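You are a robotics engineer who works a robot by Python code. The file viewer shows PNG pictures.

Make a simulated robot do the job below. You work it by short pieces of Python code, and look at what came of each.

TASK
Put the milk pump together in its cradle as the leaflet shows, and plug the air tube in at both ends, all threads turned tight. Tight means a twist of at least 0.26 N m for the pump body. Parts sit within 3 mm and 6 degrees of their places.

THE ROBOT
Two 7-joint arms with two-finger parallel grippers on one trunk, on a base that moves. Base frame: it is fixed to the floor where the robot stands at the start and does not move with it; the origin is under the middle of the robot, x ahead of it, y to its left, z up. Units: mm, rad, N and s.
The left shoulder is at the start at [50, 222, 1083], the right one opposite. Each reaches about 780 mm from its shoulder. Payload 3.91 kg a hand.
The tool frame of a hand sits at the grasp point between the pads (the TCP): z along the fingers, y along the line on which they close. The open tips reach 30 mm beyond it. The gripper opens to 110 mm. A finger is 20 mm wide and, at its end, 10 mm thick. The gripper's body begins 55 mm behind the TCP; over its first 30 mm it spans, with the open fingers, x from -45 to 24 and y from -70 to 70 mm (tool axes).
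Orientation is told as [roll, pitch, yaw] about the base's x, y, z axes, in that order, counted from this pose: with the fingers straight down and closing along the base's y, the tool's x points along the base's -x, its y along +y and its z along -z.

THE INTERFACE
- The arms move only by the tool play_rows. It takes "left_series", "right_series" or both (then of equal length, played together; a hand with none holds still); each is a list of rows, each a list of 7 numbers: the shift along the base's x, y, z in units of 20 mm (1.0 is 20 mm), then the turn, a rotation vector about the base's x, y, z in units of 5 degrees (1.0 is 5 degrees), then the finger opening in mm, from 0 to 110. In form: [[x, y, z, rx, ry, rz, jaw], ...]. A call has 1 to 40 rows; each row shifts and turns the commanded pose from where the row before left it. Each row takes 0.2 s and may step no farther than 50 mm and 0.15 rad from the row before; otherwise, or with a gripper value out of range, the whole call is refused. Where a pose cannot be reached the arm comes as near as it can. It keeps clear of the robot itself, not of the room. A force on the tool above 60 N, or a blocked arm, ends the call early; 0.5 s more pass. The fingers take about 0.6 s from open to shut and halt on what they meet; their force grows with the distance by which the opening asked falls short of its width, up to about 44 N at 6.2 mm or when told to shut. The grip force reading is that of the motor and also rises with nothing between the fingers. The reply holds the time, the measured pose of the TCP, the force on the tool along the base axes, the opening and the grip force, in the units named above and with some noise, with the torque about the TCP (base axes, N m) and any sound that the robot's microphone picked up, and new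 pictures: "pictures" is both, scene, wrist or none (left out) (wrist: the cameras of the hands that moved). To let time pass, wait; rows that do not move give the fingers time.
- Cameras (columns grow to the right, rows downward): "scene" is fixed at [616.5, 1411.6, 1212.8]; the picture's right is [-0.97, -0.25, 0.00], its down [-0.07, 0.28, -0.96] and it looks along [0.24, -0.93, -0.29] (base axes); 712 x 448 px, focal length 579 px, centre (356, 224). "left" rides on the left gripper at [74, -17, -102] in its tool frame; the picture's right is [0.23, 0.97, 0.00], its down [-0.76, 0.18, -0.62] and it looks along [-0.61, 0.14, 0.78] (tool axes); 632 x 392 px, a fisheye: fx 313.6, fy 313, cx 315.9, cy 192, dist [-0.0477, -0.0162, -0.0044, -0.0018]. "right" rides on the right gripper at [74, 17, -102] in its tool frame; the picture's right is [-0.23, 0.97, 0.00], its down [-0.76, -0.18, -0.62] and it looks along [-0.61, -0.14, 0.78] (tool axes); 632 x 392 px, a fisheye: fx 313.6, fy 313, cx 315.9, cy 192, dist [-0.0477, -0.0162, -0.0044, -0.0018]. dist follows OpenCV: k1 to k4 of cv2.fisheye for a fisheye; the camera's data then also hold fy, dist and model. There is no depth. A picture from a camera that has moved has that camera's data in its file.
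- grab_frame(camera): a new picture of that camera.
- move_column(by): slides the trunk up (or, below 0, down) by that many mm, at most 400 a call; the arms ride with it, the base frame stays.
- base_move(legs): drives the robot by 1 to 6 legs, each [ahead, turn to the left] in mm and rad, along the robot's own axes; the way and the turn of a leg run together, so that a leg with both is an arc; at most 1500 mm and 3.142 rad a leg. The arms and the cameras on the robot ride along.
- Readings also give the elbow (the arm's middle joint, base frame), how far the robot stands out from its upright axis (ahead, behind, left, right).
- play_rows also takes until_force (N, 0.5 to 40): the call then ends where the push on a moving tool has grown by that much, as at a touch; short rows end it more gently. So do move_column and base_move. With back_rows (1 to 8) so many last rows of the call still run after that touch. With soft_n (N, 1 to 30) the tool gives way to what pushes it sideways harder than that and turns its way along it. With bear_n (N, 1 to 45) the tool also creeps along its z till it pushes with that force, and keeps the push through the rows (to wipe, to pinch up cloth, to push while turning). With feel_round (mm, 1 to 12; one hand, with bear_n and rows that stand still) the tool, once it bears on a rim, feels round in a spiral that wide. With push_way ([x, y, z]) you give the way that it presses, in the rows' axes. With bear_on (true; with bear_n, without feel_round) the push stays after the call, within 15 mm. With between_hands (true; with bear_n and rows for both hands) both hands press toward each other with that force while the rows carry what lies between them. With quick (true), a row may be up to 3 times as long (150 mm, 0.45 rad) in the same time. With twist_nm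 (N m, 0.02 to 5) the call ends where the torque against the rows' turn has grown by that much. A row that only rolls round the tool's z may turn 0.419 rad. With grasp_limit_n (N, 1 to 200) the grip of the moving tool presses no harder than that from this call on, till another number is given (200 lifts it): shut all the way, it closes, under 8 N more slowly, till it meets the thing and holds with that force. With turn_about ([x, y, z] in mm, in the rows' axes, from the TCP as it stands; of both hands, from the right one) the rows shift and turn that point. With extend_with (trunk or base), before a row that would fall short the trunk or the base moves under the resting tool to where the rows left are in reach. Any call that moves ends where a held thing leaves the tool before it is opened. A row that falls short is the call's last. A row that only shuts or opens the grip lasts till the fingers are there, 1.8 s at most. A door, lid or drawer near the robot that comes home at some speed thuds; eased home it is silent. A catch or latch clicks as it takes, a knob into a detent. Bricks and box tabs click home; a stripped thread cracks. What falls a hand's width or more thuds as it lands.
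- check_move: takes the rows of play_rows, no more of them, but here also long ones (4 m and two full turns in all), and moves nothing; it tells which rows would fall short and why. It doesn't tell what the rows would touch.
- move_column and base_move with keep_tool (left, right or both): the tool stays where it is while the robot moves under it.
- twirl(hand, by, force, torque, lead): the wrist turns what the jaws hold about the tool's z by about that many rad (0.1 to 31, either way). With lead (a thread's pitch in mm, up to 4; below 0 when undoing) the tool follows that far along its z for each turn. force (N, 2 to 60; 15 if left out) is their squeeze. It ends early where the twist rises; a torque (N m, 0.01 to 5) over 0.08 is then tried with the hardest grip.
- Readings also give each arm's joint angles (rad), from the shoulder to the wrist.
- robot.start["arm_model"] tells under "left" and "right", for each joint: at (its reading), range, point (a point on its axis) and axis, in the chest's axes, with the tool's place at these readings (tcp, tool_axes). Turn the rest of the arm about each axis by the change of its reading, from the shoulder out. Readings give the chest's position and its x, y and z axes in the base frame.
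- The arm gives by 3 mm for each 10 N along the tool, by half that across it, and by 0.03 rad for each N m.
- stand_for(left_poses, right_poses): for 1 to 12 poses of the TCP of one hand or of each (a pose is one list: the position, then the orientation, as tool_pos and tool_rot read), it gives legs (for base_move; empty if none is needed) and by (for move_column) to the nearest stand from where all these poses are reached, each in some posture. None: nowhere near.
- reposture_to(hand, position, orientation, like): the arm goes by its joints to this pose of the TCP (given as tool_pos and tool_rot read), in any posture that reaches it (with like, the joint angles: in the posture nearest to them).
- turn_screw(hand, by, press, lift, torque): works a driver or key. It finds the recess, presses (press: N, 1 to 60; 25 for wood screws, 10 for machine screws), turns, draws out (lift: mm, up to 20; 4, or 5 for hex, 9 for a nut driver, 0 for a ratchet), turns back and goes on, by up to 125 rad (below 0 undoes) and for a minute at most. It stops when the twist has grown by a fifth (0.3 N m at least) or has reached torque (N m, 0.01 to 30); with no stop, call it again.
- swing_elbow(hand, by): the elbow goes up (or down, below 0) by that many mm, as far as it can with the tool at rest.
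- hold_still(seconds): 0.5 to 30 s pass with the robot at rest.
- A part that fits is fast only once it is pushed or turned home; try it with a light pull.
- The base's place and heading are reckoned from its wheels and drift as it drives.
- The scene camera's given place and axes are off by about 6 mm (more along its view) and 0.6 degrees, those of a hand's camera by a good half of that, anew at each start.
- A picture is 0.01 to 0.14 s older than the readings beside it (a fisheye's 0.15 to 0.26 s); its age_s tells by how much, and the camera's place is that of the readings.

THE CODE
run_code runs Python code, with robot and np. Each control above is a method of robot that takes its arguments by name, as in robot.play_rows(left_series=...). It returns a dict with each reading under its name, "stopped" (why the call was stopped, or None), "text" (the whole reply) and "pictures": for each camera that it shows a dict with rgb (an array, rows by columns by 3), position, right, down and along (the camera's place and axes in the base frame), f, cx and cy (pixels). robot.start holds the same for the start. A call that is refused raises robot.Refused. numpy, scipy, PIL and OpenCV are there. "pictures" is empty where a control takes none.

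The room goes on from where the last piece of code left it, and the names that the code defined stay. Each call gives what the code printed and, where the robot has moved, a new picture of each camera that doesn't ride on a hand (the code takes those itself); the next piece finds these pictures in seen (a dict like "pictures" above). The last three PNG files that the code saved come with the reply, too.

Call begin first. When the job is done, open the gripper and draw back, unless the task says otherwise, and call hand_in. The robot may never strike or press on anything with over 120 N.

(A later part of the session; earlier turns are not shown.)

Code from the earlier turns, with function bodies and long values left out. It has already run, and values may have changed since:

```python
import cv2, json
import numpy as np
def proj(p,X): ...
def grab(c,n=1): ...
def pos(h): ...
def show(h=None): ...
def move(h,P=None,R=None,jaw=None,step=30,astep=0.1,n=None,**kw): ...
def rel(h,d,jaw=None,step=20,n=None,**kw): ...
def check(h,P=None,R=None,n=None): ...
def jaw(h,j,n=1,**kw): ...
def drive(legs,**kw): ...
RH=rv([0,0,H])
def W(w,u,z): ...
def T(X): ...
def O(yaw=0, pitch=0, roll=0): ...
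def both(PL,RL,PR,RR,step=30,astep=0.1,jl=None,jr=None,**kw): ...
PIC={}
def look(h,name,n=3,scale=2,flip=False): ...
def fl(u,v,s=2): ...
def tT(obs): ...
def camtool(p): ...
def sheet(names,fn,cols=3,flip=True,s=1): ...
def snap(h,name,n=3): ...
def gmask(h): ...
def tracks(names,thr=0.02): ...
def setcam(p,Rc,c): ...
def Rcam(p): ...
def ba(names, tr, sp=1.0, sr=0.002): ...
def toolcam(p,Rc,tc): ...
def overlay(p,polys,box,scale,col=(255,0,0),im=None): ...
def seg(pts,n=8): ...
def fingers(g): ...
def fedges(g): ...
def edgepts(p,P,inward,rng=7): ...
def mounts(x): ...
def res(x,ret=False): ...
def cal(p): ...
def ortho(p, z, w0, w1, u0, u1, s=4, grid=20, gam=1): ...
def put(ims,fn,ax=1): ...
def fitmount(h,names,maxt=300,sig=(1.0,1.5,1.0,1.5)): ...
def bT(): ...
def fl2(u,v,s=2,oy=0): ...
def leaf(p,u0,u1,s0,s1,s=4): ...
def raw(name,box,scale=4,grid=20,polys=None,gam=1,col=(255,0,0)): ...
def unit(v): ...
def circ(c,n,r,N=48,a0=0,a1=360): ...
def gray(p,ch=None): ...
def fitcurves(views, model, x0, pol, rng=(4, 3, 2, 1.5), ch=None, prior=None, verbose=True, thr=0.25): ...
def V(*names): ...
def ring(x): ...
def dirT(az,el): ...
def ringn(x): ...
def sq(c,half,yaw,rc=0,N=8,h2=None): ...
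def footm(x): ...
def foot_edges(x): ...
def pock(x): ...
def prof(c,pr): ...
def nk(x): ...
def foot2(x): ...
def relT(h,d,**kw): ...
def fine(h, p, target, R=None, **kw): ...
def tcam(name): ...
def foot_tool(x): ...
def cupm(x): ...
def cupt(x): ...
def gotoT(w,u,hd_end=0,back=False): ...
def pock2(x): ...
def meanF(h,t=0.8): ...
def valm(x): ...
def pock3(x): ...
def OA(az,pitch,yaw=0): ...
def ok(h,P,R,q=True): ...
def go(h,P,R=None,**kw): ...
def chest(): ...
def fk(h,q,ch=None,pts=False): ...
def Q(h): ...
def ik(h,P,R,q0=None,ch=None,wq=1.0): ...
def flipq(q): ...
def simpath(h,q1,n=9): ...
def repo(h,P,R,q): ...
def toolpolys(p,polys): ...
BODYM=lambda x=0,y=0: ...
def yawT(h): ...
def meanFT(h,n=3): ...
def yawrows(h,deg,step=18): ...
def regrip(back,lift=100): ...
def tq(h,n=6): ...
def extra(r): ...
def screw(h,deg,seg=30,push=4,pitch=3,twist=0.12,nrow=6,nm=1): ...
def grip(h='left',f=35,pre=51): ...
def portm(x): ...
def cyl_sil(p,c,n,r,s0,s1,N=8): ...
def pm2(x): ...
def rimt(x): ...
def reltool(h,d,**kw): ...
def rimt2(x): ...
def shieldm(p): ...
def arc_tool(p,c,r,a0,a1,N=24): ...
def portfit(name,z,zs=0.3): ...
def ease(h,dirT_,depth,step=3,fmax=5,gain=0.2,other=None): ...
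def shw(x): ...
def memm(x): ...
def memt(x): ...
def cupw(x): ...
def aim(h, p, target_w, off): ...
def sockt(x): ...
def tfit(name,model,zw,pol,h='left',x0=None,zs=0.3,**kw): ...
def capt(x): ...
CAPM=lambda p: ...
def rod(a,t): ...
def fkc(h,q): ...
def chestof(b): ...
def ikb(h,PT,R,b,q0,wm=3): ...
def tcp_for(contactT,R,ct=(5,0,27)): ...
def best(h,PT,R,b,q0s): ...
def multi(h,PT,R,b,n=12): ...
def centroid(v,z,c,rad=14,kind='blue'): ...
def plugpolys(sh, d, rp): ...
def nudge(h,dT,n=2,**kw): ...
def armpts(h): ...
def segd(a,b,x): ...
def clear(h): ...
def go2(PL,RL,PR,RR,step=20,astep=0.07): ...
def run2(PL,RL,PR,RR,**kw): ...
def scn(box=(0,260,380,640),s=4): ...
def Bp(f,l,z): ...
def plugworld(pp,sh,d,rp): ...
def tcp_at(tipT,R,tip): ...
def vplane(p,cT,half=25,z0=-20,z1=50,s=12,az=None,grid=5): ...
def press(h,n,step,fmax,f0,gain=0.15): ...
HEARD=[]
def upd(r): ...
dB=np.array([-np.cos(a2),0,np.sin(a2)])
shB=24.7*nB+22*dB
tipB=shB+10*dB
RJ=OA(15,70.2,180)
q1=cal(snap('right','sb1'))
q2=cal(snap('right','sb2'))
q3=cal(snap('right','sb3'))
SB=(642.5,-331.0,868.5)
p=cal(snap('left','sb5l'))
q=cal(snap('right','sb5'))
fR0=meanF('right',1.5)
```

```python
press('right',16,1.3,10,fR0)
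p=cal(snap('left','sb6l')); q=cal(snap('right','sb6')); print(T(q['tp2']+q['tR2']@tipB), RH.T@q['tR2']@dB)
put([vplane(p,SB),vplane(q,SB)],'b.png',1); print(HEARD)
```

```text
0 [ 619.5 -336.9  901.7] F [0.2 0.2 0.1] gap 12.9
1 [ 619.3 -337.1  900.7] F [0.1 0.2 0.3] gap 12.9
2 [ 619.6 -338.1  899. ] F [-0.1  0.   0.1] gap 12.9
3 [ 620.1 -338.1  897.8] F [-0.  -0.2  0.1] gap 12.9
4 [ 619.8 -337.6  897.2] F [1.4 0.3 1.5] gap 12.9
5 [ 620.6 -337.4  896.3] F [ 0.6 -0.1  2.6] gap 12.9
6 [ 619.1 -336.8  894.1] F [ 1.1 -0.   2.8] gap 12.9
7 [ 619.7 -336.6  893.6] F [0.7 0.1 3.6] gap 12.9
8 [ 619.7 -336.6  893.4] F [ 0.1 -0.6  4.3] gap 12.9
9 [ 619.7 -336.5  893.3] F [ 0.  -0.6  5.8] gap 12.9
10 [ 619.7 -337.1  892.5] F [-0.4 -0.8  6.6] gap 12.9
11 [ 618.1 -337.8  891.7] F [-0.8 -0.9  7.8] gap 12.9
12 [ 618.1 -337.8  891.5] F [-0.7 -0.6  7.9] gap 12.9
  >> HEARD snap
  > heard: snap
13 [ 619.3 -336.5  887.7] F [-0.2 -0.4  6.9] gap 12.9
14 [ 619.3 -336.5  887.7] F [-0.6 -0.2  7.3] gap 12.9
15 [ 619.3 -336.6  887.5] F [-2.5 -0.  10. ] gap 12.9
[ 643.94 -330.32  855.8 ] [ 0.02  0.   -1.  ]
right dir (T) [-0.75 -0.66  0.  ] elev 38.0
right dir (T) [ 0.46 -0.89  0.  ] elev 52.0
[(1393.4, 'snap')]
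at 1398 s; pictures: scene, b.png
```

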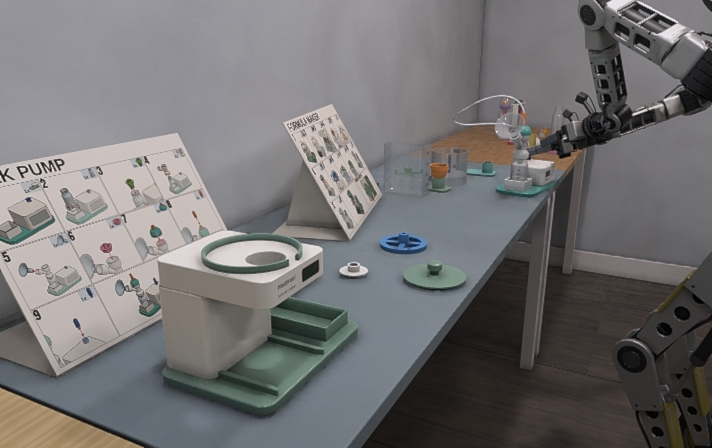

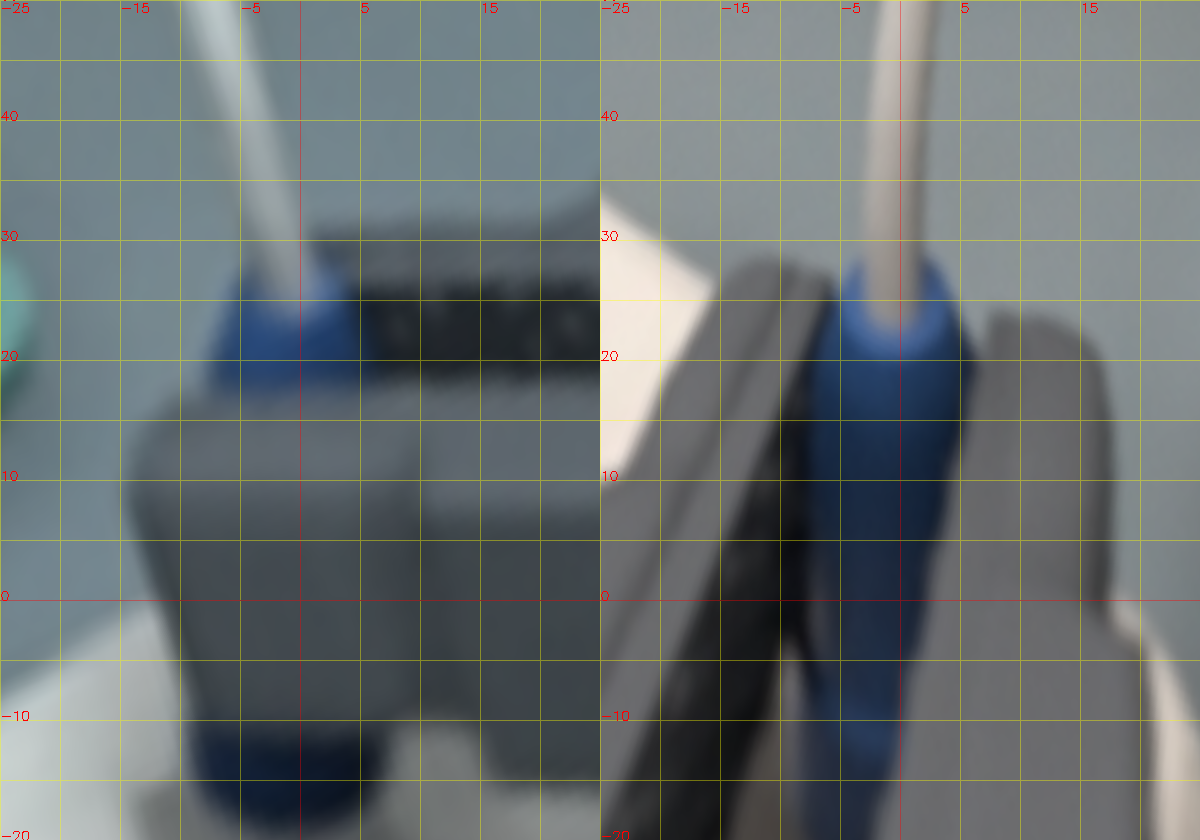

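```python
corr=np.array([-0.3,0,0])
for i in range(12):
    nudge('right',np.array([0,0,1.2 if i<3 else 0.8])+corr,n=1); f=RH.T@(meanF('right',0.6)-fR0); print(np.round(T(pos('right')),1),np.round(f,1))
    lat=np.r_[f[:2],0]; corr=np.clip(0.15*lat,-0.4,0.4) if np.linalg.norm(lat)>0.8 else np.zeros(3)
    if f[2]<-1.3: break
p=cal(snap('left','sb7l')); q=cal(snap('right','sb7'))
put([vplane(p,SB),vplane(q,SB)],'b.png',1); print(HEARD)
```

```text
[ 619.3 -336.5  887.5] [0.6 0.8 8. ]
[ 619.3 -336.5  887.6] [-0.7 -0.2  7.4]
[ 619.3 -336.5  887.6] [-0.4  0.1  6.2]
[ 619.3 -336.5  887.7] [-0.1  0.4  4.5]
[ 619.3 -336.5  887.7] [3.3 0.7 2.2]
[ 619.4 -336.5  887.8] [0.9 0.3 0.9]
[ 619.6 -336.5  887.9] [ 0.8  0.7 -1.8]
right dir (T) [-0.75 -0.66  0.  ] elev 38.0
right dir (T) [ 0.46 -0.89  0.  ] elev 52.0
[(1393.4, 'snap')]
at 1407 s; pictures: scene, b.png
```

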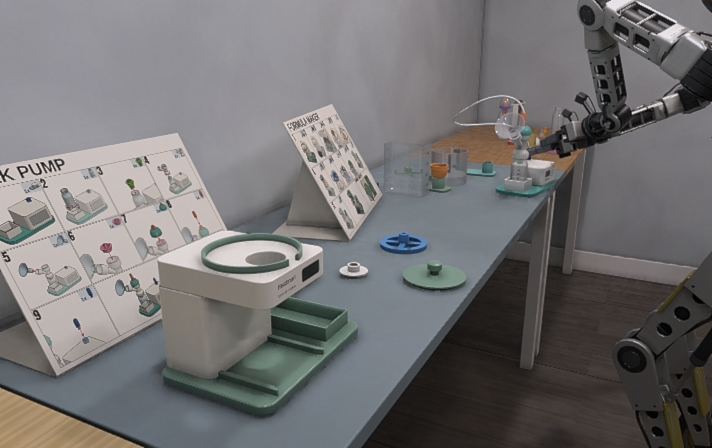

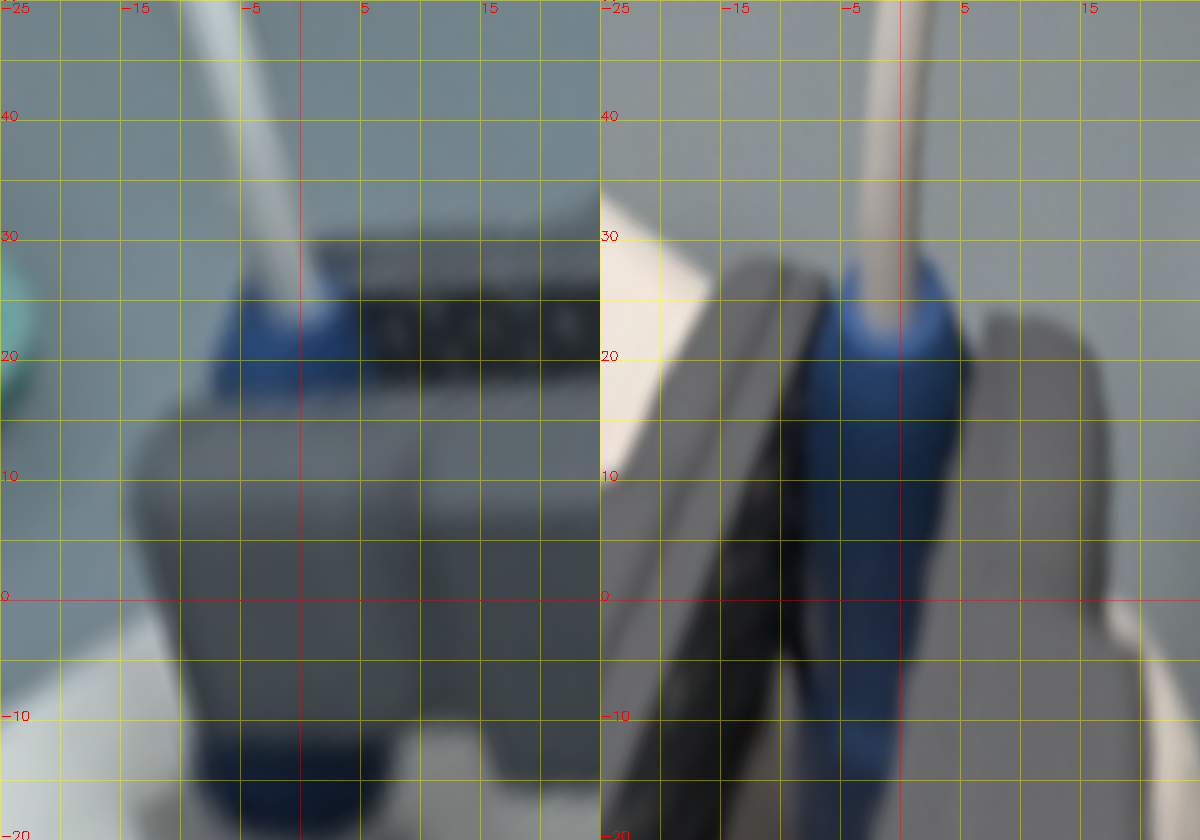

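```python
nudge('right',(0,0,-1.2)); print(RH.T@(meanF('right')-fR0))
jaw('right',30,4); print(RH.T@(meanF('right')-fR0))
reltool('right',(0,0,-25),step=10)
reltool('right',(0,0,-30),step=15)
jaw('right',80,4)
p=cal(snap('left','sb8l')); q=cal(snap('right','sb8'))
put([cv2.resize(x['rgb'],None,fx=1.5,fy=1.5,interpolation=cv2.INTER_CUBIC) for x in (p,q)],'a.png',1)
put([vplane(p,SB,25,-25,45),vplane(q,SB,25,-25,45)],'b.png',1)
put([scn((60,240,420,620),5)],'c.png',1); print(HEARD)
```

```text
[-0.23 -0.12  1.84]
[0.33 0.21 0.64]
right dir (T) [-0.75 -0.67  0.  ] elev 38.0
right dir (T) [ 0.4  -0.92  0.  ] elev 44.0
[(1393.4, 'snap')]
at 1415 s; pictures: scene, a.png, b.png, c.png
```

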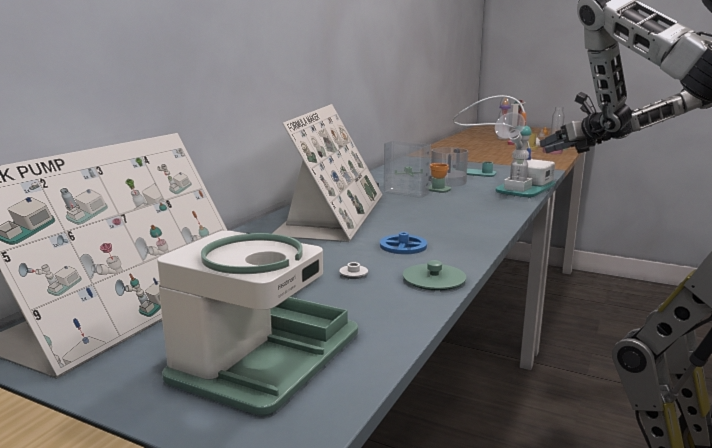

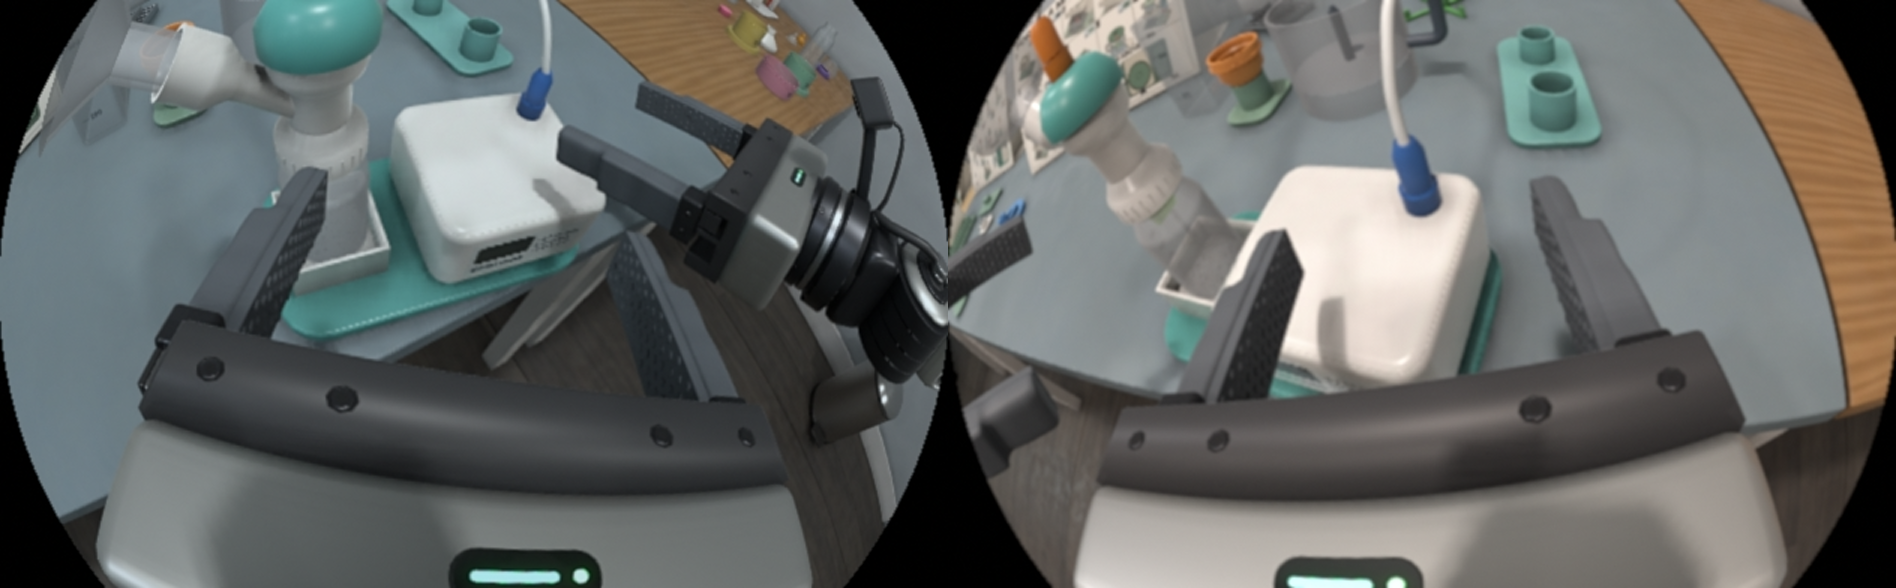

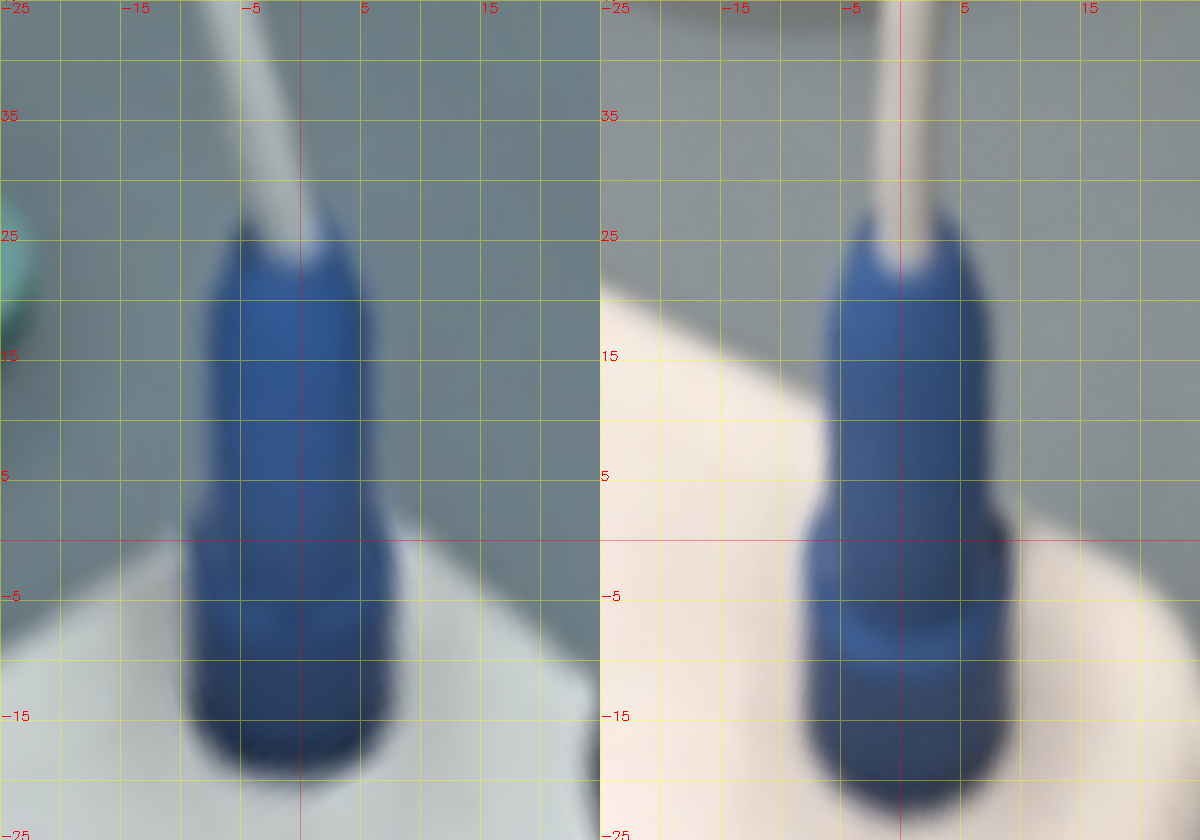

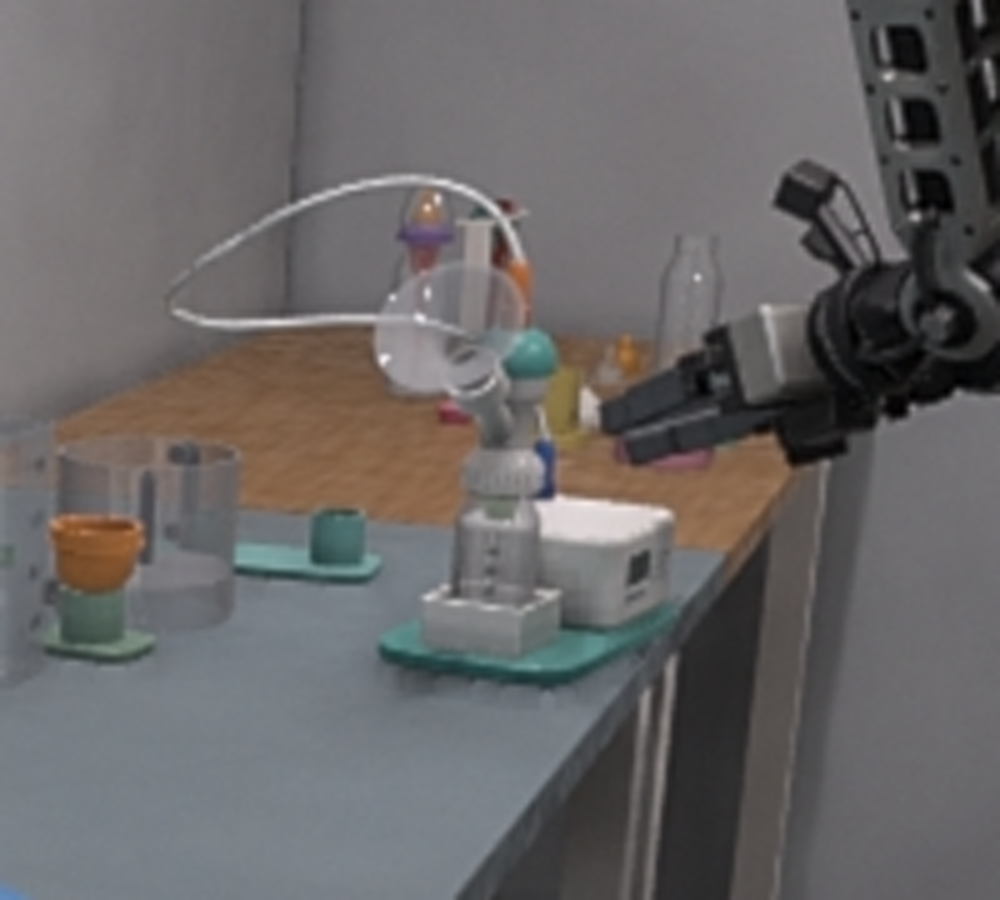

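```python
print(list(PIC.keys())[:40]); print(PIC[list(PIC.keys())[0]].keys())
s0=robot.start['pictures']['scene']; s1=grab('scene')
ims=[cv2.resize(np.array(s['rgb'])[120:220,460:600],None,fx=7,fy=7,interpolation=cv2.INTER_CUBIC) for s in (s0,s1)]
put(ims,'a.png',1)
```

```text
['l1', 'r1', 'cl0', 'cl1', 'cl3', 'cl5', 'cl6', 'cl7', 'cl8', 'fl110', 'fl70', 'fl30', 'fl10', 'cr0', 'cr1', 'cr2', 'cr6', 'fr110', 'fr30', 'k0', 'k1', 'k2', 'k3', 'dl0', 'dl1', 'dl2', 'dl3', 'dl4', 'a0', 'a1', 'a2', 'a3', 'a4', 'a5', 'dr0', 'dr1', 'dr2', 'dr3', 'dr4', 'dr5']
dict_keys(['position', 'right', 'down', 'along', 'f', 'cx', 'cy', 'fy', 'dist', 'model', 'age_s', 'rgb', 'tp', 'tR', 'hand'])
at 1415 s; pictures: a.png
```

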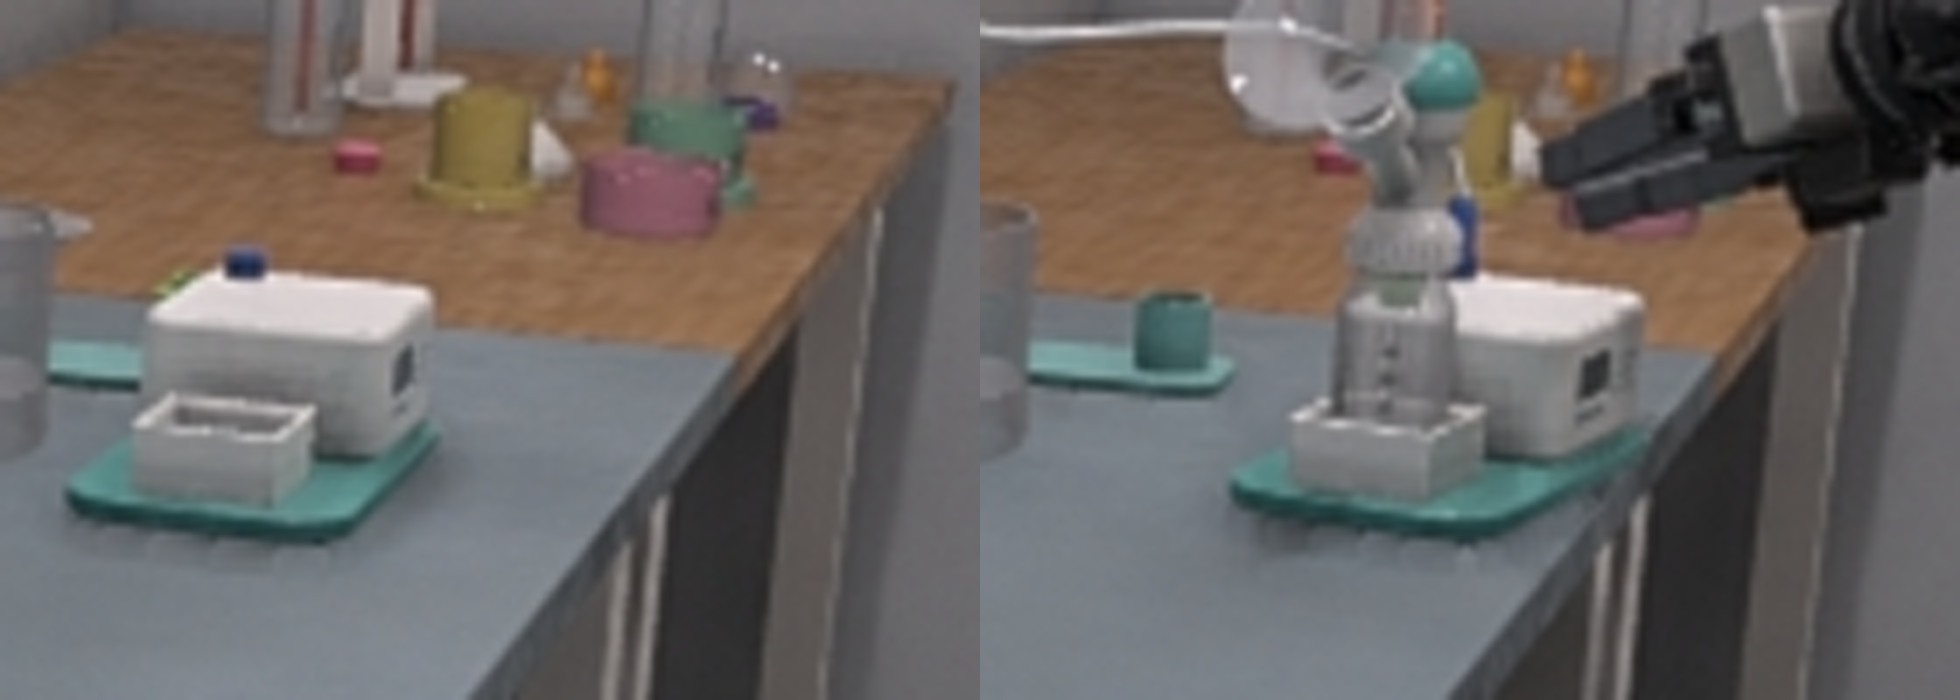

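```python
names=list(PIC.keys())[:75]
X=np.array(W(700,-250,790)); good=[]
for n in names:
    pp=PIC[n]
    try:
        uv=proj(pp,X); d=np.linalg.norm(np.array(pp['position'])-X)
        if 30<uv[0]<600 and 10<uv[1]<230 and (X-np.array(pp['position']))@np.array(pp['along'])>0: good.append(n); print(n,np.round(uv),round(d),np.round(T(np.array(pp['position']))))
    except Exception as e: print(n,e)
```

```text
fl110 [37. 84.] 437 [ 587.   81. 1052.]
fl70 [37. 84.] 437 [ 587.   81. 1052.]
fl30 [37. 84.] 437 [ 587.   81. 1052.]
fl10 [37. 84.] 437 [ 587.   81. 1052.]
cr1 [65. 74.] 457 [ 545.   86. 1059.]
fr110 [ 88. 145.] 449 [ 566.   65. 1081.]
fr30 [ 88. 145.] 449 [ 566.   65. 1081.]
k0 [241.  79.] 262 [ 600. -173. 1020.]
k2 [350. 163.] 353 [ 505. -244. 1084.]
k3 [304. 183.] 340 [ 535. -130. 1062.]
c1 [448. 144.] 440 [ 449. -342. 1140.]
c2 [376. 145.] 326 [ 529. -245. 1067.]
c3 [245. 192.] 363 [ 529.  -87. 1066.]
c4 [297. 176.] 286 [ 553. -173. 1023.]
c5 [295. 192.] 269 [ 551. -172.  999.]
c6 [295. 212.] 247 [ 553. -173.  973.]
c7 [299. 159.] 308 [ 553. -174. 1050.]
v2 [598.  21.] 268 [ 576. -466.  888.]
v7 [302. 146.] 336 [ 549. -175. 1080.]
v8 [300. 163.] 306 [ 551. -174. 1047.]
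v9 [300. 169.] 297 [ 550. -174. 1034.]
v10 [301. 150.] 325 [ 551. -174. 1069.]
v11 [382. 165.] 328 [ 510. -248. 1057.]
e0 [403. 126.] 373 [ 471. -313. 1077.]
at 1415 s; pictures: none, as the robot has not moved
```

```python
put([ortho(cal(PIC[n]),789,520,860,-440,-80,1.8,20) for n in ['k0','k2','k3']],'a.png',1)
put([ortho(cal(PIC[n]),789,520,860,-440,-80,1.8,20) for n in ['c2','c4','v7']],'b.png',1)
put([ortho(cal(PIC[n]),789,520,860,-440,-80,1.8,20) for n in ['v11','sb8l','sb8']],'c.png',1)
```

```text
at 1415 s; pictures: a.png, b.png, c.png
```

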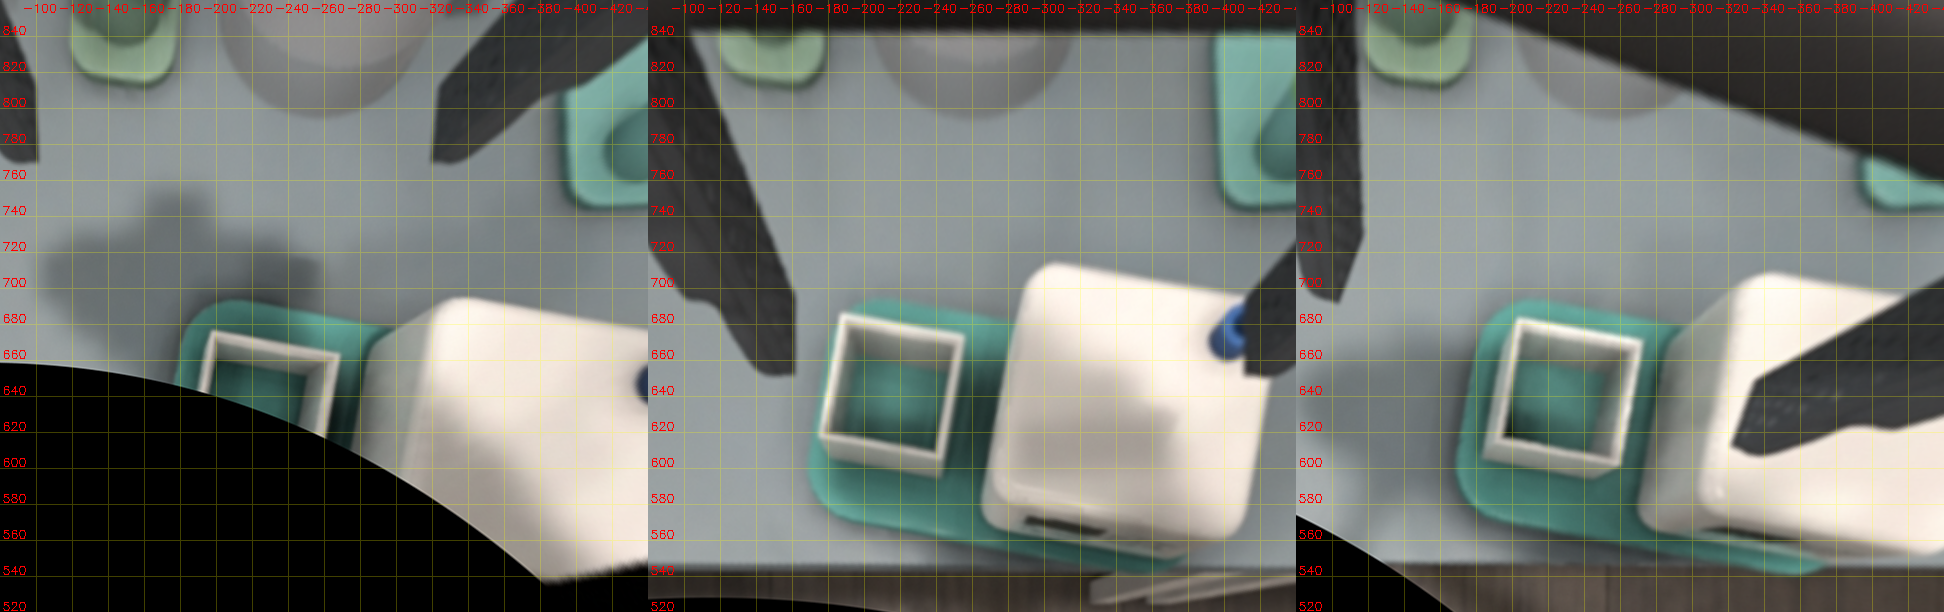

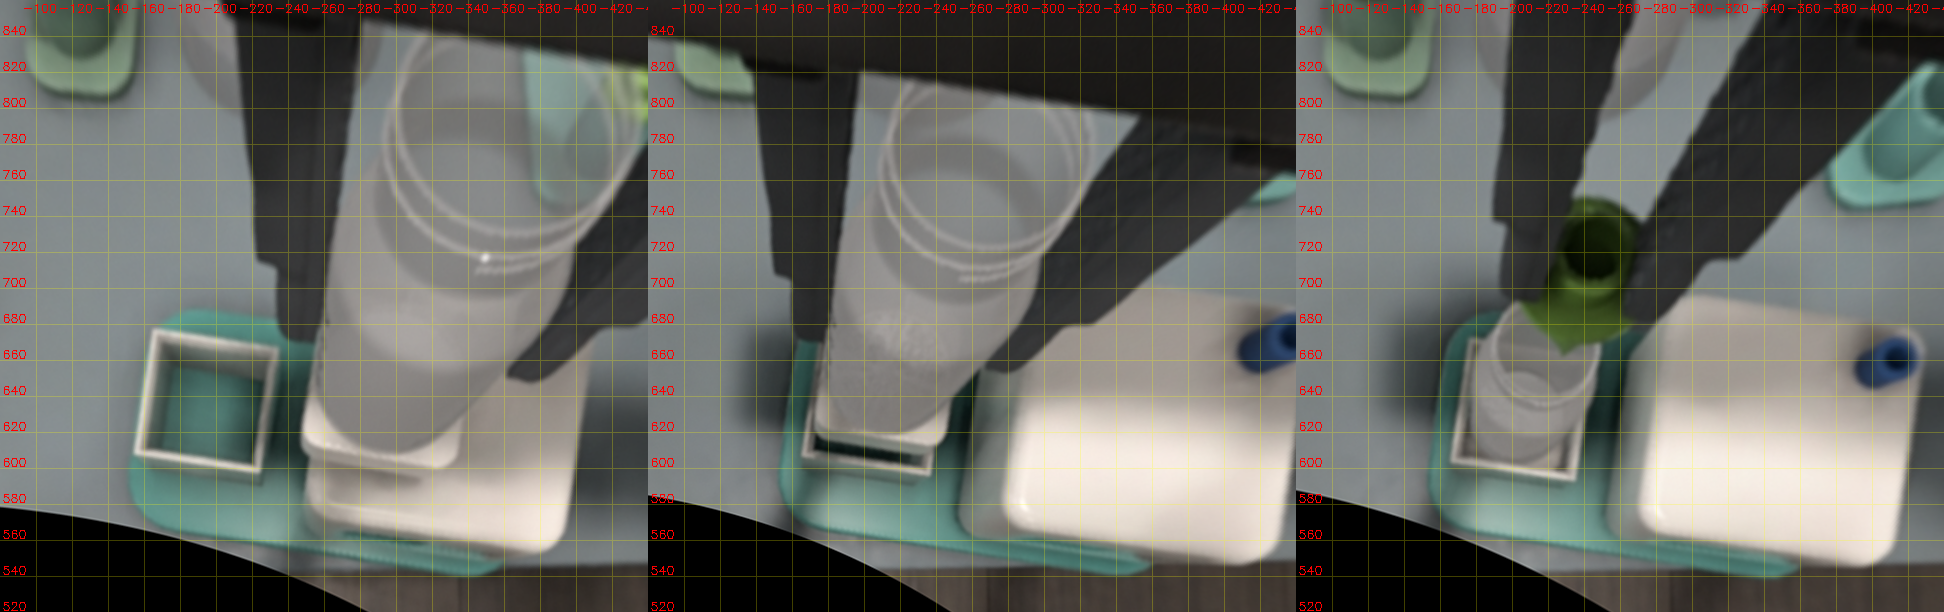

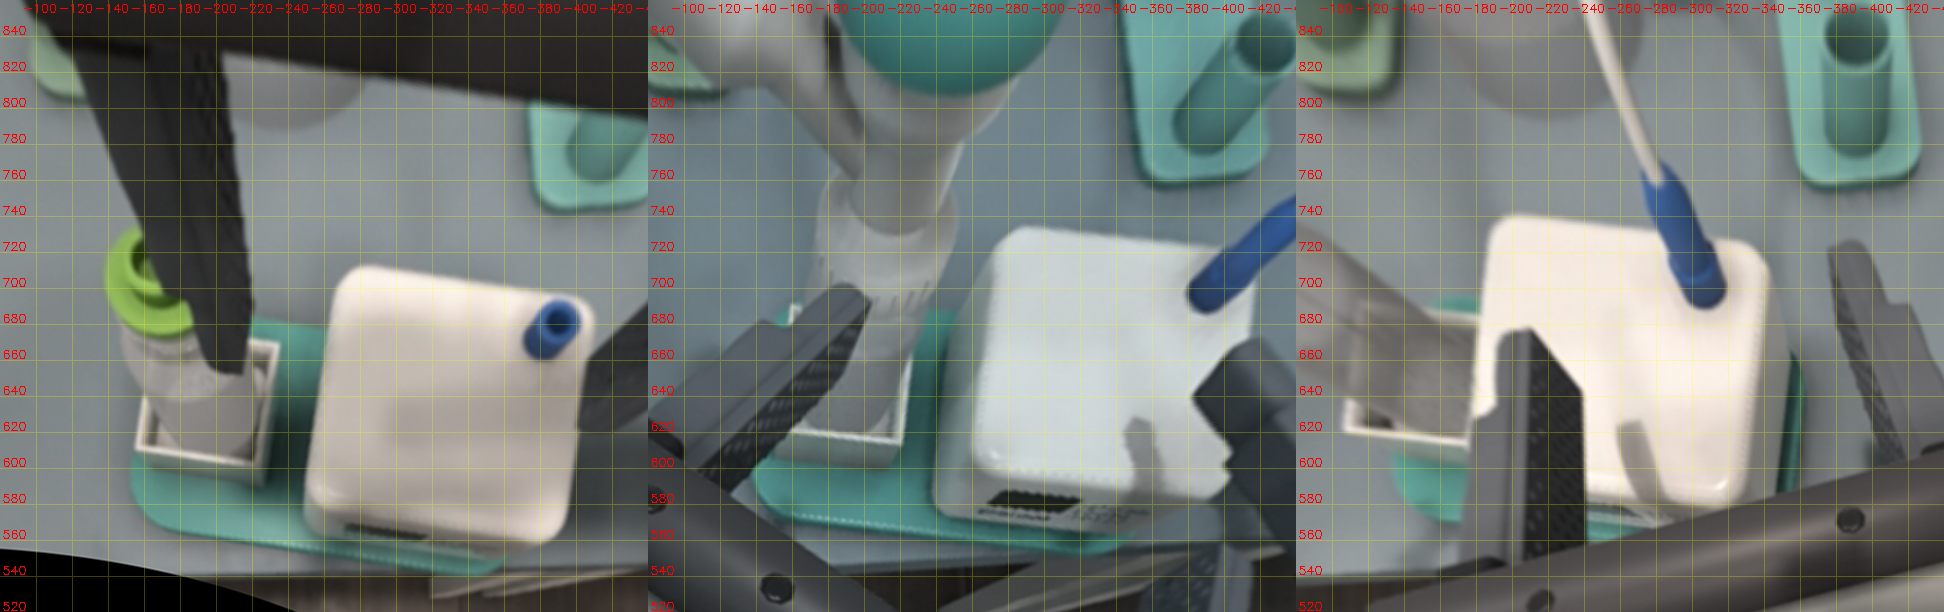

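```python
put([ortho(cal(PIC[n]),789,520,860,-440,-80,1.8,20) for n in ['fl110','cr1','fr110']],'a.png',1)
put([ortho(cal(PIC[n]),789,520,860,-440,-80,1.8,20) for n in ['l1','r1','cr0']],'b.png',1)
put([ortho(s,789,520,860,-440,-80,2.5,20) if False else cv2.resize(np.array(s['rgb'])[150:205,460:570],None,fx=9,fy=9,interpolation=cv2.INTER_CUBIC) for s in (s0,s1)],'c.png',0)
```

```text
at 1415 s; pictures: a.png, b.png, c.png
```

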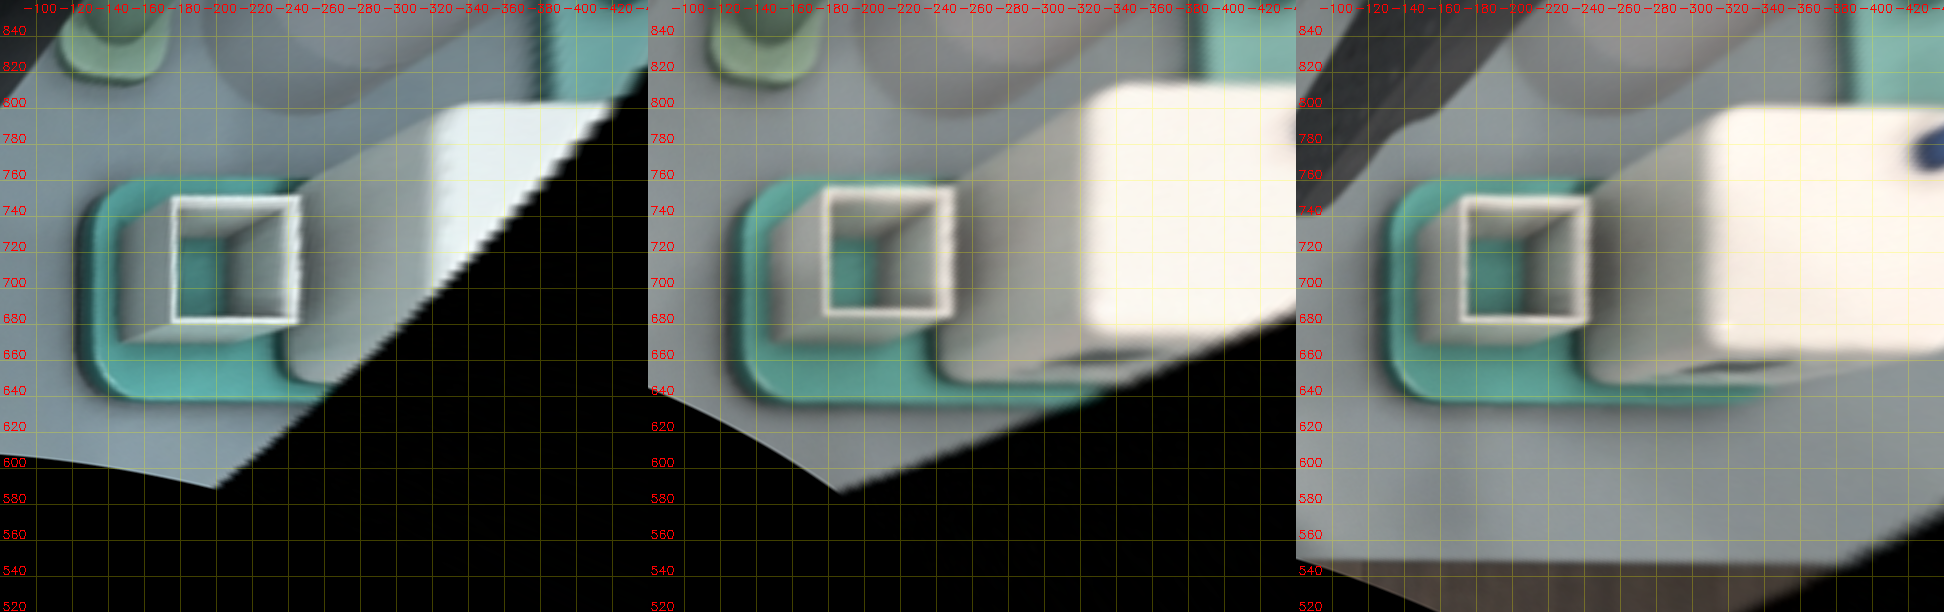

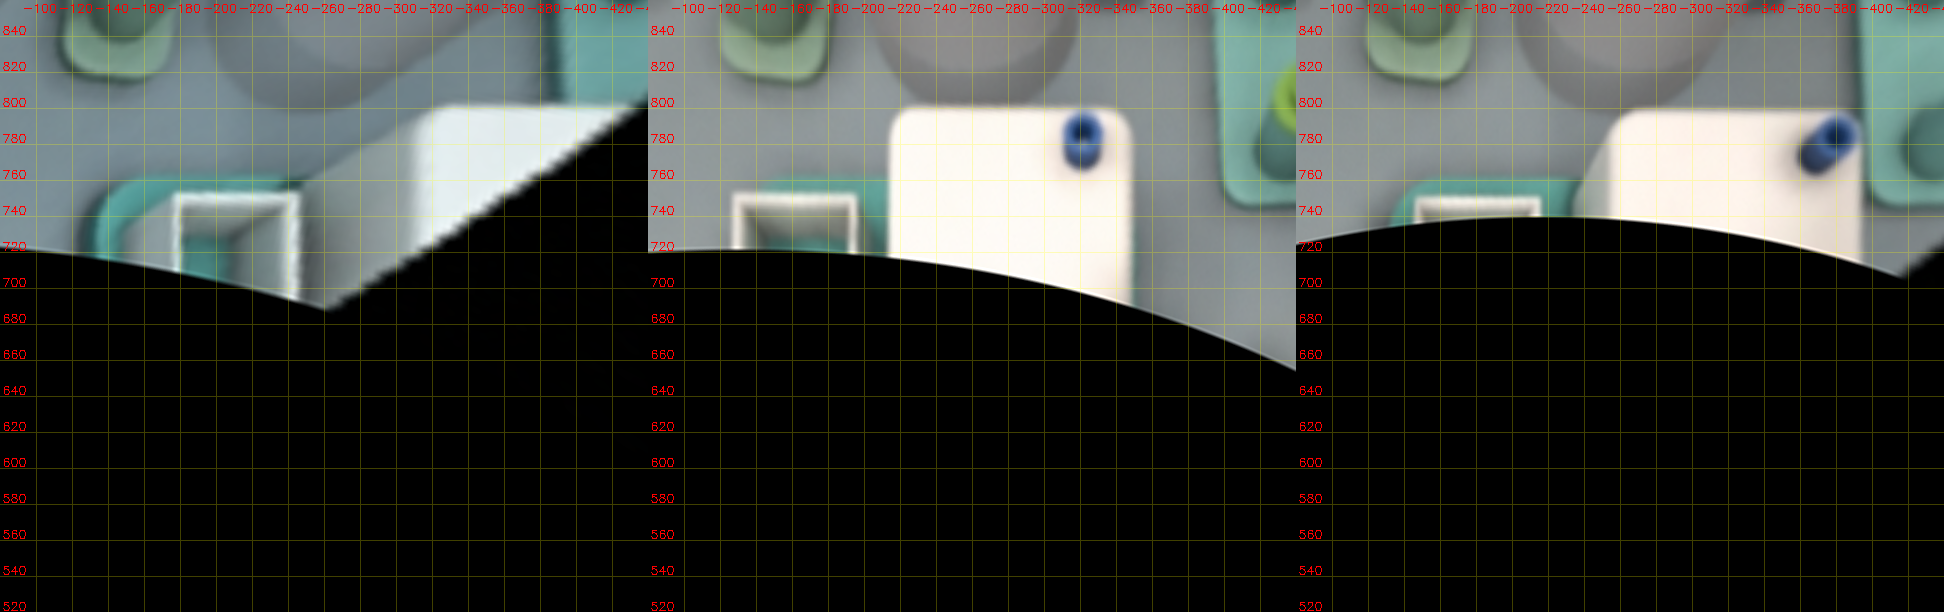

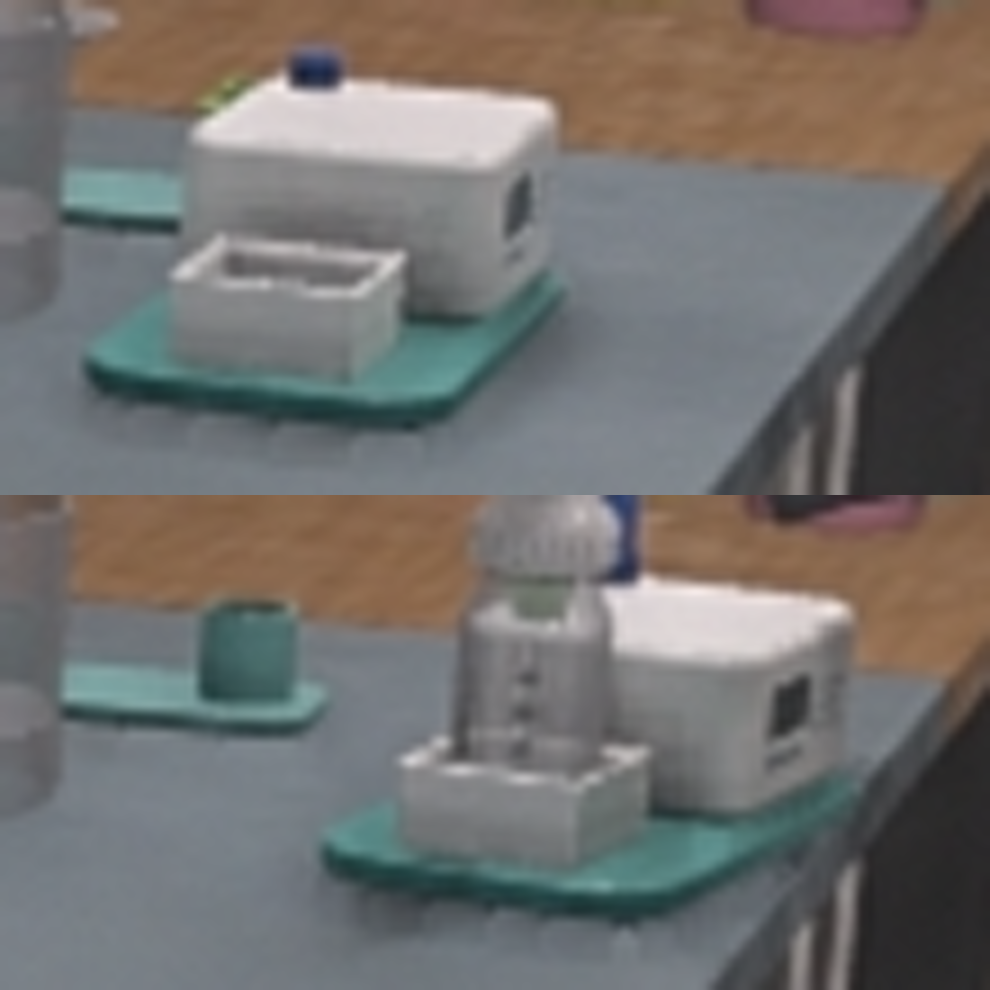

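```python
go('right',(510,-430,980),OA(25,65,180),step=20)
RP=OA(-5,60,180)
go('left',(510,-175,930),RP,jaw=72,step=15)
go('left',(535,-176,860),RP,step=15); clear('left'); show('left')
p=cal(snap('left','pk1')); q=cal(snap('right','pk1r'))
put([cv2.resize(x['rgb'],None,fx=1.5,fy=1.5,interpolation=cv2.INTER_CUBIC) for x in (p,q)],'a.png',1)
put([ortho(p,789,540,680,-270,-120,6,10),ortho(p,819,540,680,-270,-120,6,10)],'b.png',1)
```

```text
left elbow [ 455.   25. 1158.] wrist [ 372. -164.  956.] axis-to-shield/cap [149, 138]
left pos [487.6, -285.5, 861.6] rot [0.002, 1.053, 2.842] F [-0.2, -0.6, 0.4] T [0.02, 0.0, -0.02] gap 71.4 gf 0.1 q [1.621, -0.115, -2.34, 1.716, -2.562, 1.478, 2.428] elb [452.5, -69.7, 1160.8]
  stopped: None | base [66.5, -74.9, -0.453] chest z 1156.9 out [563.0, 293.0, 293.0, 570.0] t 1420.3
at 1422 s; pictures: scene, a.png, b.png
```

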